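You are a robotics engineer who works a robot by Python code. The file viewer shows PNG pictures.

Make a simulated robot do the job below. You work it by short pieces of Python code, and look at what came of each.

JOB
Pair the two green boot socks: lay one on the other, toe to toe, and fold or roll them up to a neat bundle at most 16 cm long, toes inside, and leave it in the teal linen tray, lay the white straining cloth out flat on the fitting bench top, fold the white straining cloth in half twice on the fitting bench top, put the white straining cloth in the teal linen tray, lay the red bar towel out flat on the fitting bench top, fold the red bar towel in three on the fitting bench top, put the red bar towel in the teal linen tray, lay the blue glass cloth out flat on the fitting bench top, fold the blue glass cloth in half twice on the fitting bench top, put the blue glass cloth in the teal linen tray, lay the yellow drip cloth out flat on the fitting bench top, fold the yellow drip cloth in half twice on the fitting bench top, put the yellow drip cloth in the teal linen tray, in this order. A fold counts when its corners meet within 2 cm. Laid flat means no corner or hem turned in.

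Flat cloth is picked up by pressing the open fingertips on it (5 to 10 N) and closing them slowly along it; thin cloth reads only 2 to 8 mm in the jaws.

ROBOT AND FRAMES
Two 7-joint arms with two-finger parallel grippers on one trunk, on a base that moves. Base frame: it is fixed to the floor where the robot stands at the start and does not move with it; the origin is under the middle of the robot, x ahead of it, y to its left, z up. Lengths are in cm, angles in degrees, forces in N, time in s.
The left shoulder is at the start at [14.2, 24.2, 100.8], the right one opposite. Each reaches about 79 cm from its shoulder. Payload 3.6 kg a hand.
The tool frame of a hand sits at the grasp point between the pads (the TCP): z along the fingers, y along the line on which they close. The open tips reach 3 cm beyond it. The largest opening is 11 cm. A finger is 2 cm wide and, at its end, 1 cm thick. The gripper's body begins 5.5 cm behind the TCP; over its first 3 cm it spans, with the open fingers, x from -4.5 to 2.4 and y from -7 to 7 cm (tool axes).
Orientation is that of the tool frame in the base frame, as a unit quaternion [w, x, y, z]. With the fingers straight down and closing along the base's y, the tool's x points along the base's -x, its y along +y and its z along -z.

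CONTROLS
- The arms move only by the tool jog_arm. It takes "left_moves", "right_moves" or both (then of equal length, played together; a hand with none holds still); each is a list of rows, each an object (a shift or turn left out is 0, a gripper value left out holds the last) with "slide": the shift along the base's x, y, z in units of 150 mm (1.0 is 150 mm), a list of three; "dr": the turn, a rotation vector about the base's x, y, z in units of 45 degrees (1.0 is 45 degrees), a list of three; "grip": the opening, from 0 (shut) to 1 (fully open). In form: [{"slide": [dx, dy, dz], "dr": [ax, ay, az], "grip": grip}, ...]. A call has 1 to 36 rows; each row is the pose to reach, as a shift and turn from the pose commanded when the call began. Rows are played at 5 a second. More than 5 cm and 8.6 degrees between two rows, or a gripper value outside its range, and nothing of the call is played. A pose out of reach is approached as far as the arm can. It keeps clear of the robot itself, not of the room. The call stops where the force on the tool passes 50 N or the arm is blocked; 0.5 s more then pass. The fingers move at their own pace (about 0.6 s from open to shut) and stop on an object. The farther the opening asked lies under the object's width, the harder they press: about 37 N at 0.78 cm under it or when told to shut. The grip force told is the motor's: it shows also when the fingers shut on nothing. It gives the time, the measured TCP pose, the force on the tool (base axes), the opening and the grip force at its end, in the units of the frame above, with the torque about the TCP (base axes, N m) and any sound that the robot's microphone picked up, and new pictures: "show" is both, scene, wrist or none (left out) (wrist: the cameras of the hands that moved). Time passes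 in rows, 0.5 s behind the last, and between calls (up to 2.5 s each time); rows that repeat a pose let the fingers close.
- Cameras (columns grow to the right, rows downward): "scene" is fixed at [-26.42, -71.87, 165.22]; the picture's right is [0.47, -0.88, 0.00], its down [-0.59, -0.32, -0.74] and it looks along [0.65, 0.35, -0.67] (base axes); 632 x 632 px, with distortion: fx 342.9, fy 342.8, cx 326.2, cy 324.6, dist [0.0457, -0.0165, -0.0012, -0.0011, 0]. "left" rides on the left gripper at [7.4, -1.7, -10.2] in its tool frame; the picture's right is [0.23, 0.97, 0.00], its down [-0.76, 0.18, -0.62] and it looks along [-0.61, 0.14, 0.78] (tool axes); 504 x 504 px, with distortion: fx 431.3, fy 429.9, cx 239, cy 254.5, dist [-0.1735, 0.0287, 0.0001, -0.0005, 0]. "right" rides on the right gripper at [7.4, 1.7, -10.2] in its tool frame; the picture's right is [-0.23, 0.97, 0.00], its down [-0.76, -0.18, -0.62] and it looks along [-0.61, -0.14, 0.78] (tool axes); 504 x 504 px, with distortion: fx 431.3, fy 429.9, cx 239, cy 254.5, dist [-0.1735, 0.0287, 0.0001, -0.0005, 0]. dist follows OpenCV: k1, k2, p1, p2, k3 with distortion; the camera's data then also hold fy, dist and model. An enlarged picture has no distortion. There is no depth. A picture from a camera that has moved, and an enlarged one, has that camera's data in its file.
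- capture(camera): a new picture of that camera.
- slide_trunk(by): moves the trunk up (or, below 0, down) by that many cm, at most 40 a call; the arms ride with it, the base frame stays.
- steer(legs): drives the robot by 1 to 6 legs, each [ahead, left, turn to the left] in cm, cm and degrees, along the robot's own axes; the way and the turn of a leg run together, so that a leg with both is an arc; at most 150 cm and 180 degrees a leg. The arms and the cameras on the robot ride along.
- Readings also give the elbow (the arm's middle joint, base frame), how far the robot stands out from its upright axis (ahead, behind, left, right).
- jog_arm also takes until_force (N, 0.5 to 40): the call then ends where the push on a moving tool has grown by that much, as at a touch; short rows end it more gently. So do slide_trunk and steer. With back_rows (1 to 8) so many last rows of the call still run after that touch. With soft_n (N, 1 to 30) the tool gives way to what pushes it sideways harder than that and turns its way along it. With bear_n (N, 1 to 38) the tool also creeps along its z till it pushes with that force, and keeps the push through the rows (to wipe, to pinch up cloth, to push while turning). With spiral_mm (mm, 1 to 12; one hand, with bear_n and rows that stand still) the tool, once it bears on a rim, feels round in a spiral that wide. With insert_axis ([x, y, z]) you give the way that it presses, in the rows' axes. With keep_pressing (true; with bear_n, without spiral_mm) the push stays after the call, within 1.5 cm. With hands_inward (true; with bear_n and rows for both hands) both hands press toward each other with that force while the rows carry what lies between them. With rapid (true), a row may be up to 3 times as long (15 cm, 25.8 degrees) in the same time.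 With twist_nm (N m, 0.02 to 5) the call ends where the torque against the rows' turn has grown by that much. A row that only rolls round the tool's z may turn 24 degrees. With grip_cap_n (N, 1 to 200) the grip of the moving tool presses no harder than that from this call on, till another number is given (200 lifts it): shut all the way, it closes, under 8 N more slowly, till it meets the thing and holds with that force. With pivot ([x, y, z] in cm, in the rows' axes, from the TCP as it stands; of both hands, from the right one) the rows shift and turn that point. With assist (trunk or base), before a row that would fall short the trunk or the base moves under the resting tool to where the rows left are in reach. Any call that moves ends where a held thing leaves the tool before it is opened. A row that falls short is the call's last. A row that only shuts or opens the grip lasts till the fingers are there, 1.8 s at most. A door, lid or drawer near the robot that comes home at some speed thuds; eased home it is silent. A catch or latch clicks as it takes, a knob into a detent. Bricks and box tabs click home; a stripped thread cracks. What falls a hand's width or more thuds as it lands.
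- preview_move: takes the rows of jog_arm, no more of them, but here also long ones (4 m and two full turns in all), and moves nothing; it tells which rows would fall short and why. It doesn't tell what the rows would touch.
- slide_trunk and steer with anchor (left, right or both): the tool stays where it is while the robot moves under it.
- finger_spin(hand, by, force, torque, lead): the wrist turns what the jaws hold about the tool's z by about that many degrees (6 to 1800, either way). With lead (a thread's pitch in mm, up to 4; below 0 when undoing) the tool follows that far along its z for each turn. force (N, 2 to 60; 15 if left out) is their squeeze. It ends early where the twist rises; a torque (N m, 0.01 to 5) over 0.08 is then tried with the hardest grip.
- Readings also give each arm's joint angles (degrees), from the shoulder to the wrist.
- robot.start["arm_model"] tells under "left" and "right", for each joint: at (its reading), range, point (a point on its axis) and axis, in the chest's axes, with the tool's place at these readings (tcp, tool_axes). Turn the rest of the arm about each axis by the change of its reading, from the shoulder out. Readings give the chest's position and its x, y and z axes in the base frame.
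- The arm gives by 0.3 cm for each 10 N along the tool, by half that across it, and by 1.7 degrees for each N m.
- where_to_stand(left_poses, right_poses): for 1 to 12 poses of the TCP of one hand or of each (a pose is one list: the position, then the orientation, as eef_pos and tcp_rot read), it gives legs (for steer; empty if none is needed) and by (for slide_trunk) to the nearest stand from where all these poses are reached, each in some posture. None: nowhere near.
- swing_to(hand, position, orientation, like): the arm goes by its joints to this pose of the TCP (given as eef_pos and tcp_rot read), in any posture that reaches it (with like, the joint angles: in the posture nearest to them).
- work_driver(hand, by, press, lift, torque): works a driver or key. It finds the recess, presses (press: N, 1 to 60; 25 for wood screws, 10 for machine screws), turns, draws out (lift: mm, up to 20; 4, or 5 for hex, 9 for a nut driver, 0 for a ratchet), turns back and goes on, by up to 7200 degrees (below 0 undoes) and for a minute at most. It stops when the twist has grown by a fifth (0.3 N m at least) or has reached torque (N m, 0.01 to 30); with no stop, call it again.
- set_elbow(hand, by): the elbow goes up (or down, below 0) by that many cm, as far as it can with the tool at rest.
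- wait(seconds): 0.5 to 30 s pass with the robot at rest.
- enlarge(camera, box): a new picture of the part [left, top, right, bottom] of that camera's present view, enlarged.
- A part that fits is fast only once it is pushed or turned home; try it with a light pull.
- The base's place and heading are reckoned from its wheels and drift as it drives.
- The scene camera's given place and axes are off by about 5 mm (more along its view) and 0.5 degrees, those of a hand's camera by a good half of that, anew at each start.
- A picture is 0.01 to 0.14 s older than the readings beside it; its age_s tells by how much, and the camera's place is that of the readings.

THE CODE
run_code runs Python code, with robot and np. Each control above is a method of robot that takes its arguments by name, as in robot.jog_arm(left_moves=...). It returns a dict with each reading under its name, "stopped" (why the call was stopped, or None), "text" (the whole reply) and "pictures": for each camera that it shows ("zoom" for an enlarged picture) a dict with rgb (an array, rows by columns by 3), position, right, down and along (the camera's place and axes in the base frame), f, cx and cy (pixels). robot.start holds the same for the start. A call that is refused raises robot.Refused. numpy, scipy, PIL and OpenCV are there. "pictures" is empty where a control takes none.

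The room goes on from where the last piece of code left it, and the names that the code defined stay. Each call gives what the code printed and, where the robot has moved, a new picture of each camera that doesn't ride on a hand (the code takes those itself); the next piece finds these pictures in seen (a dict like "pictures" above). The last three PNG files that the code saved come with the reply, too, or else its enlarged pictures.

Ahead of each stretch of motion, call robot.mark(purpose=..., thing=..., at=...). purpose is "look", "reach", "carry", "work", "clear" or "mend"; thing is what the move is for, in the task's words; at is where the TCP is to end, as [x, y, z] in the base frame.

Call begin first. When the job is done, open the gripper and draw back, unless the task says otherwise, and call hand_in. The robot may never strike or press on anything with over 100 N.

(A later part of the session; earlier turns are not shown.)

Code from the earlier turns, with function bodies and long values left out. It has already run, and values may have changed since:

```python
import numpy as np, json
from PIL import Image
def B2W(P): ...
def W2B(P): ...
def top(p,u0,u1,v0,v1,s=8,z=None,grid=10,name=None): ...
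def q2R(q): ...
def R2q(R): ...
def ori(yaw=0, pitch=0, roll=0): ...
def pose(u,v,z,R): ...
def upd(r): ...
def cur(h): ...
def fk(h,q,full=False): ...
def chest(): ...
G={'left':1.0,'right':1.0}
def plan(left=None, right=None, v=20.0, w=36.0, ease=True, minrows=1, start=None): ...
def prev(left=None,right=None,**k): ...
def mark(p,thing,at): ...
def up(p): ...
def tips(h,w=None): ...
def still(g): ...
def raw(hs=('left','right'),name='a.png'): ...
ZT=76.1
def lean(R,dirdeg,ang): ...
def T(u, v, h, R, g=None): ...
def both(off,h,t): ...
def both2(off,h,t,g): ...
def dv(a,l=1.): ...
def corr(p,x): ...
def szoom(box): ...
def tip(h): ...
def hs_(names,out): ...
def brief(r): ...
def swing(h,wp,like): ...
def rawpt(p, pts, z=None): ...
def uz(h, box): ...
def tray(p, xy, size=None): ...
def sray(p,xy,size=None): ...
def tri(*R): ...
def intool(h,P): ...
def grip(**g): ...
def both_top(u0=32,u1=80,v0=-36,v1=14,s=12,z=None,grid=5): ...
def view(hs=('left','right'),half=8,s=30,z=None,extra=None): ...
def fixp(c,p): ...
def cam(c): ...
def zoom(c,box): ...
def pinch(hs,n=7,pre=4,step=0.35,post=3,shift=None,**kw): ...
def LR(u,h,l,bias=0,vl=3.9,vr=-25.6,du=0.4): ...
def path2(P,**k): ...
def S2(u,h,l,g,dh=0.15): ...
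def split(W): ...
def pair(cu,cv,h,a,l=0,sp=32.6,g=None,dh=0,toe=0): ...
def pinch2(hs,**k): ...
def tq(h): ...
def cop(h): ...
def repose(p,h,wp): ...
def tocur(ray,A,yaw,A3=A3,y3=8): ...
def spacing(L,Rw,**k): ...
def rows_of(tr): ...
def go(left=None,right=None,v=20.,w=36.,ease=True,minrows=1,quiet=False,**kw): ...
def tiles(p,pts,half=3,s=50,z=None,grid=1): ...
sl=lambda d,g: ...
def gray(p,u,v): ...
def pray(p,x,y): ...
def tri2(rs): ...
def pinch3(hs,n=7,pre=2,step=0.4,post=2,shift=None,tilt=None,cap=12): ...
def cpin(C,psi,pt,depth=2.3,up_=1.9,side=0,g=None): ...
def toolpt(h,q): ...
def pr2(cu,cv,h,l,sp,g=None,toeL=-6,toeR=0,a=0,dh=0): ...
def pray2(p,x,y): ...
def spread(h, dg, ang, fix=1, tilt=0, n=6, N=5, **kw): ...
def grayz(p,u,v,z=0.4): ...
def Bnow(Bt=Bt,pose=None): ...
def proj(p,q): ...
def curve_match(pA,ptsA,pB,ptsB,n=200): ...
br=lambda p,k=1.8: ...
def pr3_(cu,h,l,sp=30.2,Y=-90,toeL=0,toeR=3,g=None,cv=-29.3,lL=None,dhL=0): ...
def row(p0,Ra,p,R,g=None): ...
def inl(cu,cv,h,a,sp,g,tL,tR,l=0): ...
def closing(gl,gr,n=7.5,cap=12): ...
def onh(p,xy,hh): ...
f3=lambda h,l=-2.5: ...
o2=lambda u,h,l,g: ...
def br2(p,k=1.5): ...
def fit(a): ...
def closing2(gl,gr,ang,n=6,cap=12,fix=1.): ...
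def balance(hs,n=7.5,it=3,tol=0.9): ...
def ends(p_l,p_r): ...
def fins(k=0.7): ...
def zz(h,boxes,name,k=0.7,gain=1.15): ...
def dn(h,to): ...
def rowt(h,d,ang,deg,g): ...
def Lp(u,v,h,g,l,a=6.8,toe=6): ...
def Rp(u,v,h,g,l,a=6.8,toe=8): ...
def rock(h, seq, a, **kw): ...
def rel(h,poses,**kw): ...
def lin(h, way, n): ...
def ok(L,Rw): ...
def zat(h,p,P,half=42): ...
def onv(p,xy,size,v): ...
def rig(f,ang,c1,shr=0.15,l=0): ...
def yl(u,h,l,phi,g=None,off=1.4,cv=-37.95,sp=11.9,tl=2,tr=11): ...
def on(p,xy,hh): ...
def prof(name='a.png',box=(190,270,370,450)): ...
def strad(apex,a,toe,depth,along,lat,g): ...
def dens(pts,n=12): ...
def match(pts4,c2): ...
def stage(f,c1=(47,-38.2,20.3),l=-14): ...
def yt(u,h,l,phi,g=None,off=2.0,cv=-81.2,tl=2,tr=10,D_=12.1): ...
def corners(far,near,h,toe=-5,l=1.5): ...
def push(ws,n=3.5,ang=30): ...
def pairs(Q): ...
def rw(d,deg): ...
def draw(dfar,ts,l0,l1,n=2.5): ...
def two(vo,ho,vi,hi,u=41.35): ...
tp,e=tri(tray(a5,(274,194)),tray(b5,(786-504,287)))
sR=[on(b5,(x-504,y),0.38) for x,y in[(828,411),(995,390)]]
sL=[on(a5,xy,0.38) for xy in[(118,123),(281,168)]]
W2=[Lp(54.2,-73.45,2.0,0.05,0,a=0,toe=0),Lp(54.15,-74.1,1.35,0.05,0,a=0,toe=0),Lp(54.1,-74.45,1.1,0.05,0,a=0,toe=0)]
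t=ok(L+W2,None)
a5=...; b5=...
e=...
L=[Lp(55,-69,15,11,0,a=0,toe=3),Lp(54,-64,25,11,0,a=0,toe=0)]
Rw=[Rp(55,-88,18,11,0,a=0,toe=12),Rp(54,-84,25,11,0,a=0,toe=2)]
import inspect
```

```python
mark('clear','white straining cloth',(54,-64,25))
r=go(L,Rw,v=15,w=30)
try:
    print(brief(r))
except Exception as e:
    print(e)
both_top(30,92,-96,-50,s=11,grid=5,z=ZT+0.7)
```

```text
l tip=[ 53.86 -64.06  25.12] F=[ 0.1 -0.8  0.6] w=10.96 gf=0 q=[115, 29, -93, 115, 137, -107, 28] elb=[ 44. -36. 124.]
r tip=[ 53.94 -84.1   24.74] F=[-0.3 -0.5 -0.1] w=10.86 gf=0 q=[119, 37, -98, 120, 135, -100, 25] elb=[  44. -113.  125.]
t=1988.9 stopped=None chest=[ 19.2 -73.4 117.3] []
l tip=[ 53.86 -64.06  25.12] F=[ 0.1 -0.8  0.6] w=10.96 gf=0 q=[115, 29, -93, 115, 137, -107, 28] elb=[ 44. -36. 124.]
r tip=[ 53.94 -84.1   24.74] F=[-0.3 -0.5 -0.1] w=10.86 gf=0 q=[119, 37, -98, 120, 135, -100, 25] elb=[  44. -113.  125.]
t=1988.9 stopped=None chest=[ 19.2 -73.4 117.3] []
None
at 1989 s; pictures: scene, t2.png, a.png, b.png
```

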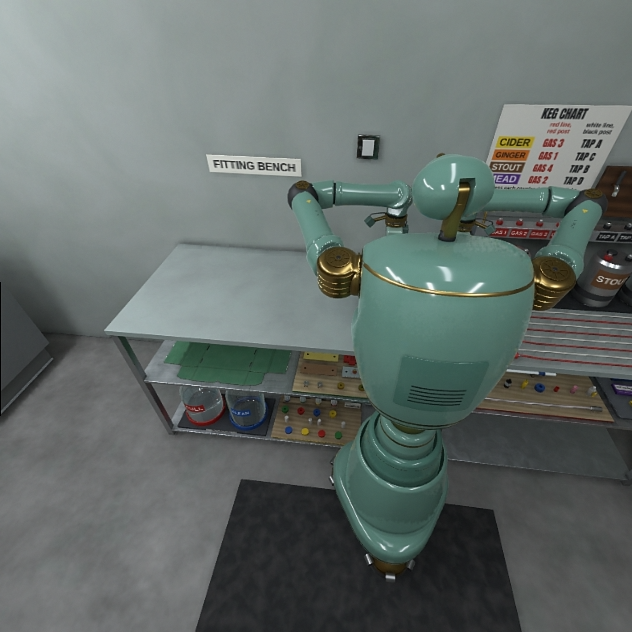

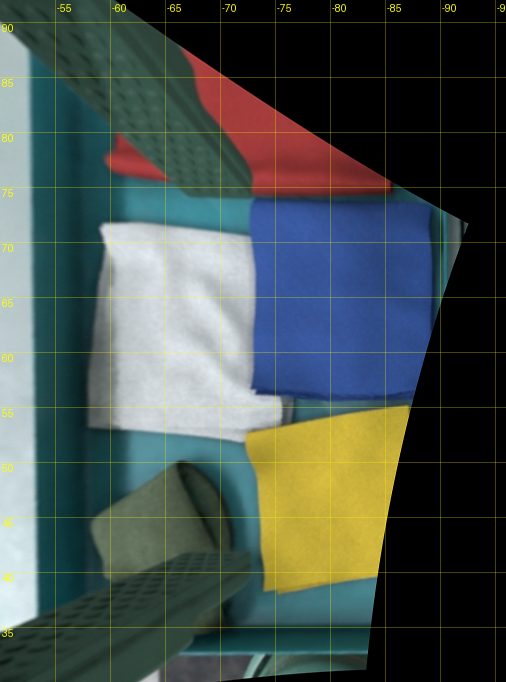

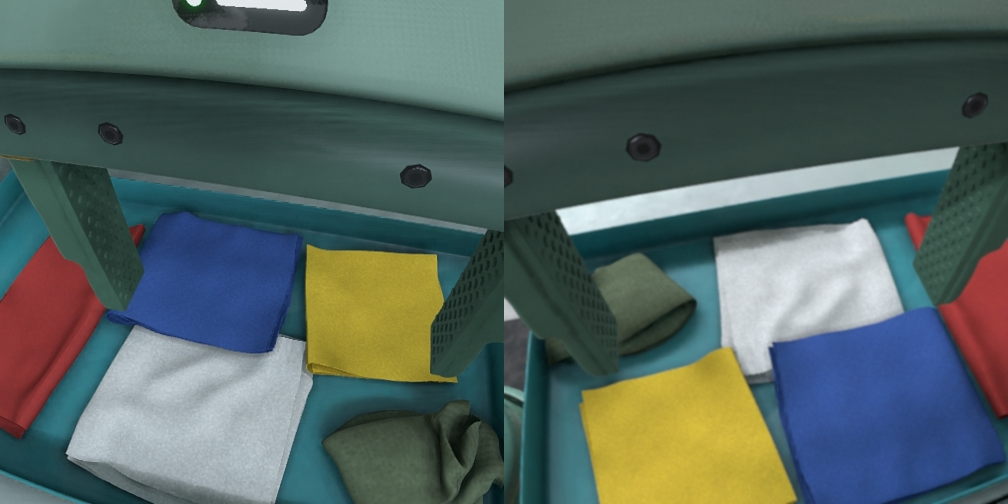

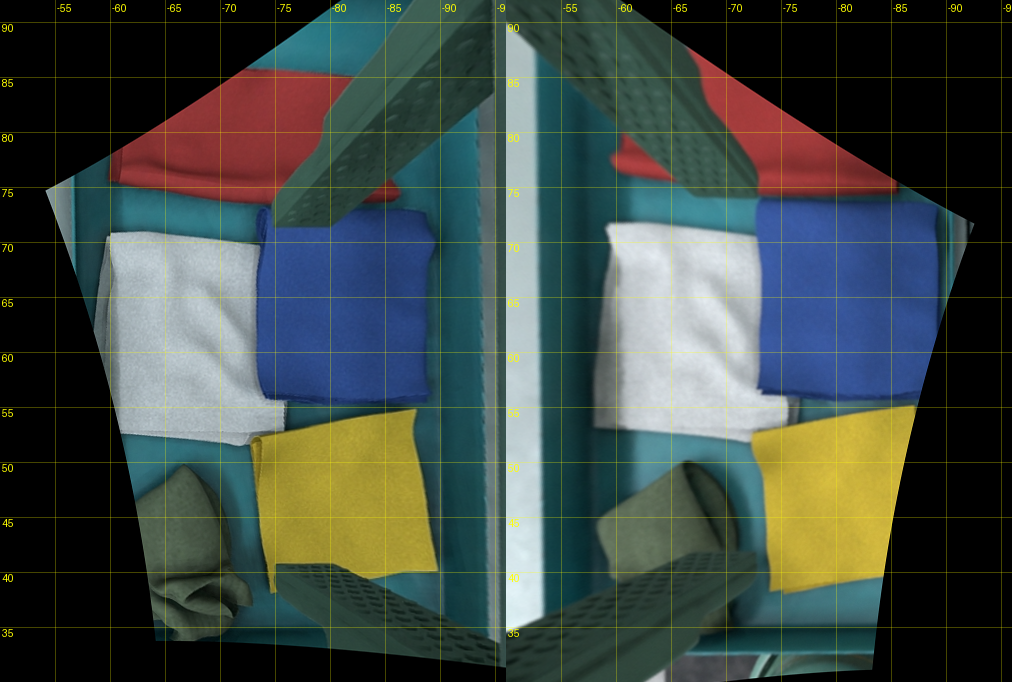

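```python
from PIL import Image
z1=robot.enlarge(camera='left',box=[300,330,504,504])['pictures']['zoom']['rgb']
z2=robot.enlarge(camera='right',box=[20,210,240,400])['pictures']['zoom']['rgb']
z3=robot.enlarge(camera='left',box=[230,300,370,420])['pictures']['zoom']['rgb']
Image.fromarray(z1).save('f1.png');Image.fromarray(z2).save('f2.png');Image.fromarray(z3).save('f3.png')
```

```text
at 1989 s; pictures: f1.png, f2.png, f3.png
```

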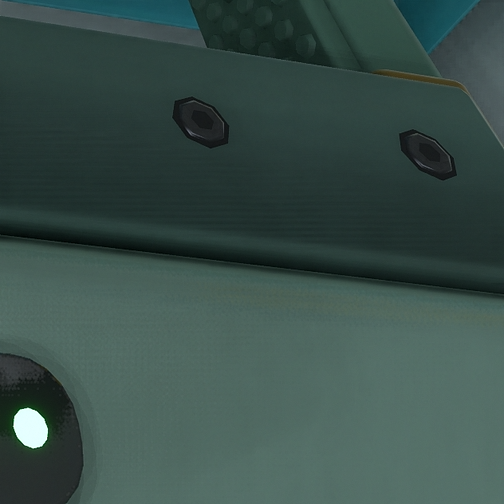

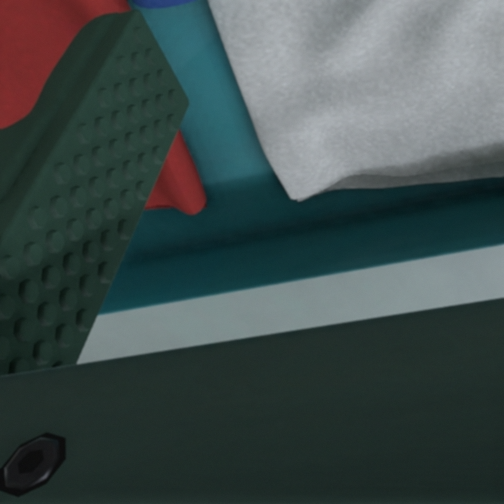

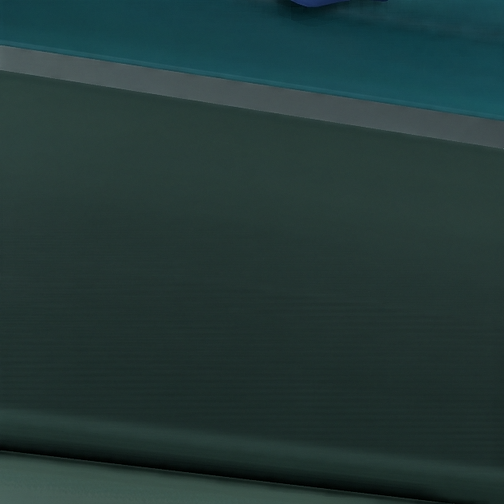

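```python
def fl(b): return [504-b[2],504-b[3],504-b[0],504-b[1]]
z1=robot.enlarge(camera='left',box=fl([300,330,504,504]))['pictures']['zoom']['rgb'][::-1,::-1]
z2=robot.enlarge(camera='right',box=fl([20,210,240,400]))['pictures']['zoom']['rgb'][::-1,::-1]
z3=robot.enlarge(camera='left',box=fl([230,300,370,420]))['pictures']['zoom']['rgb'][::-1,::-1]
Image.fromarray(z1.copy()).save('f1.png');Image.fromarray(z2.copy()).save('f2.png');Image.fromarray(z3.copy()).save('f3.png')
```

```text
at 1989 s; pictures: f1.png, f2.png, f3.png
```

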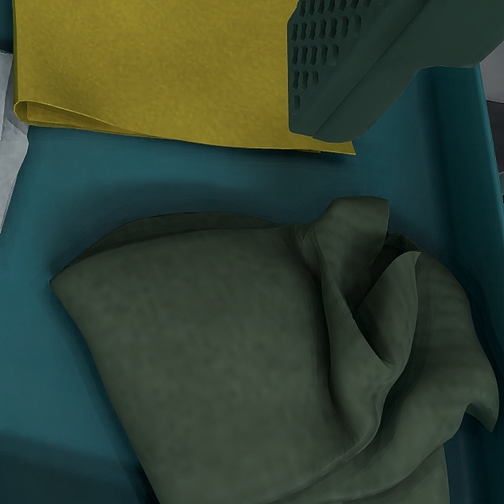

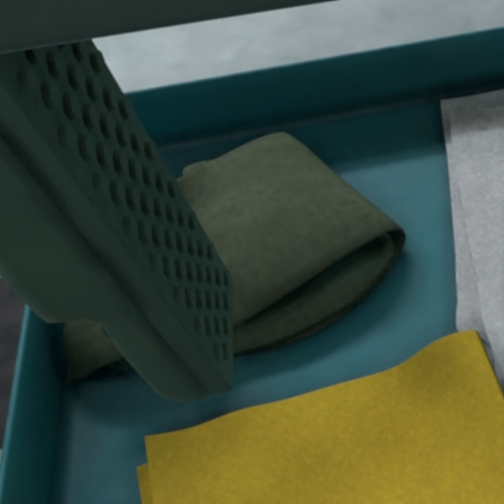

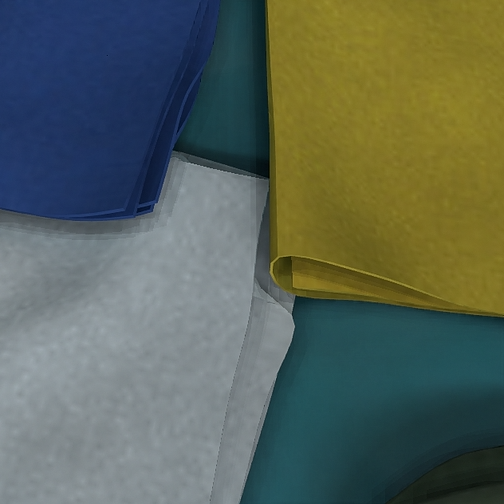

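Request:
hand_in()

```text
Handed in.
```

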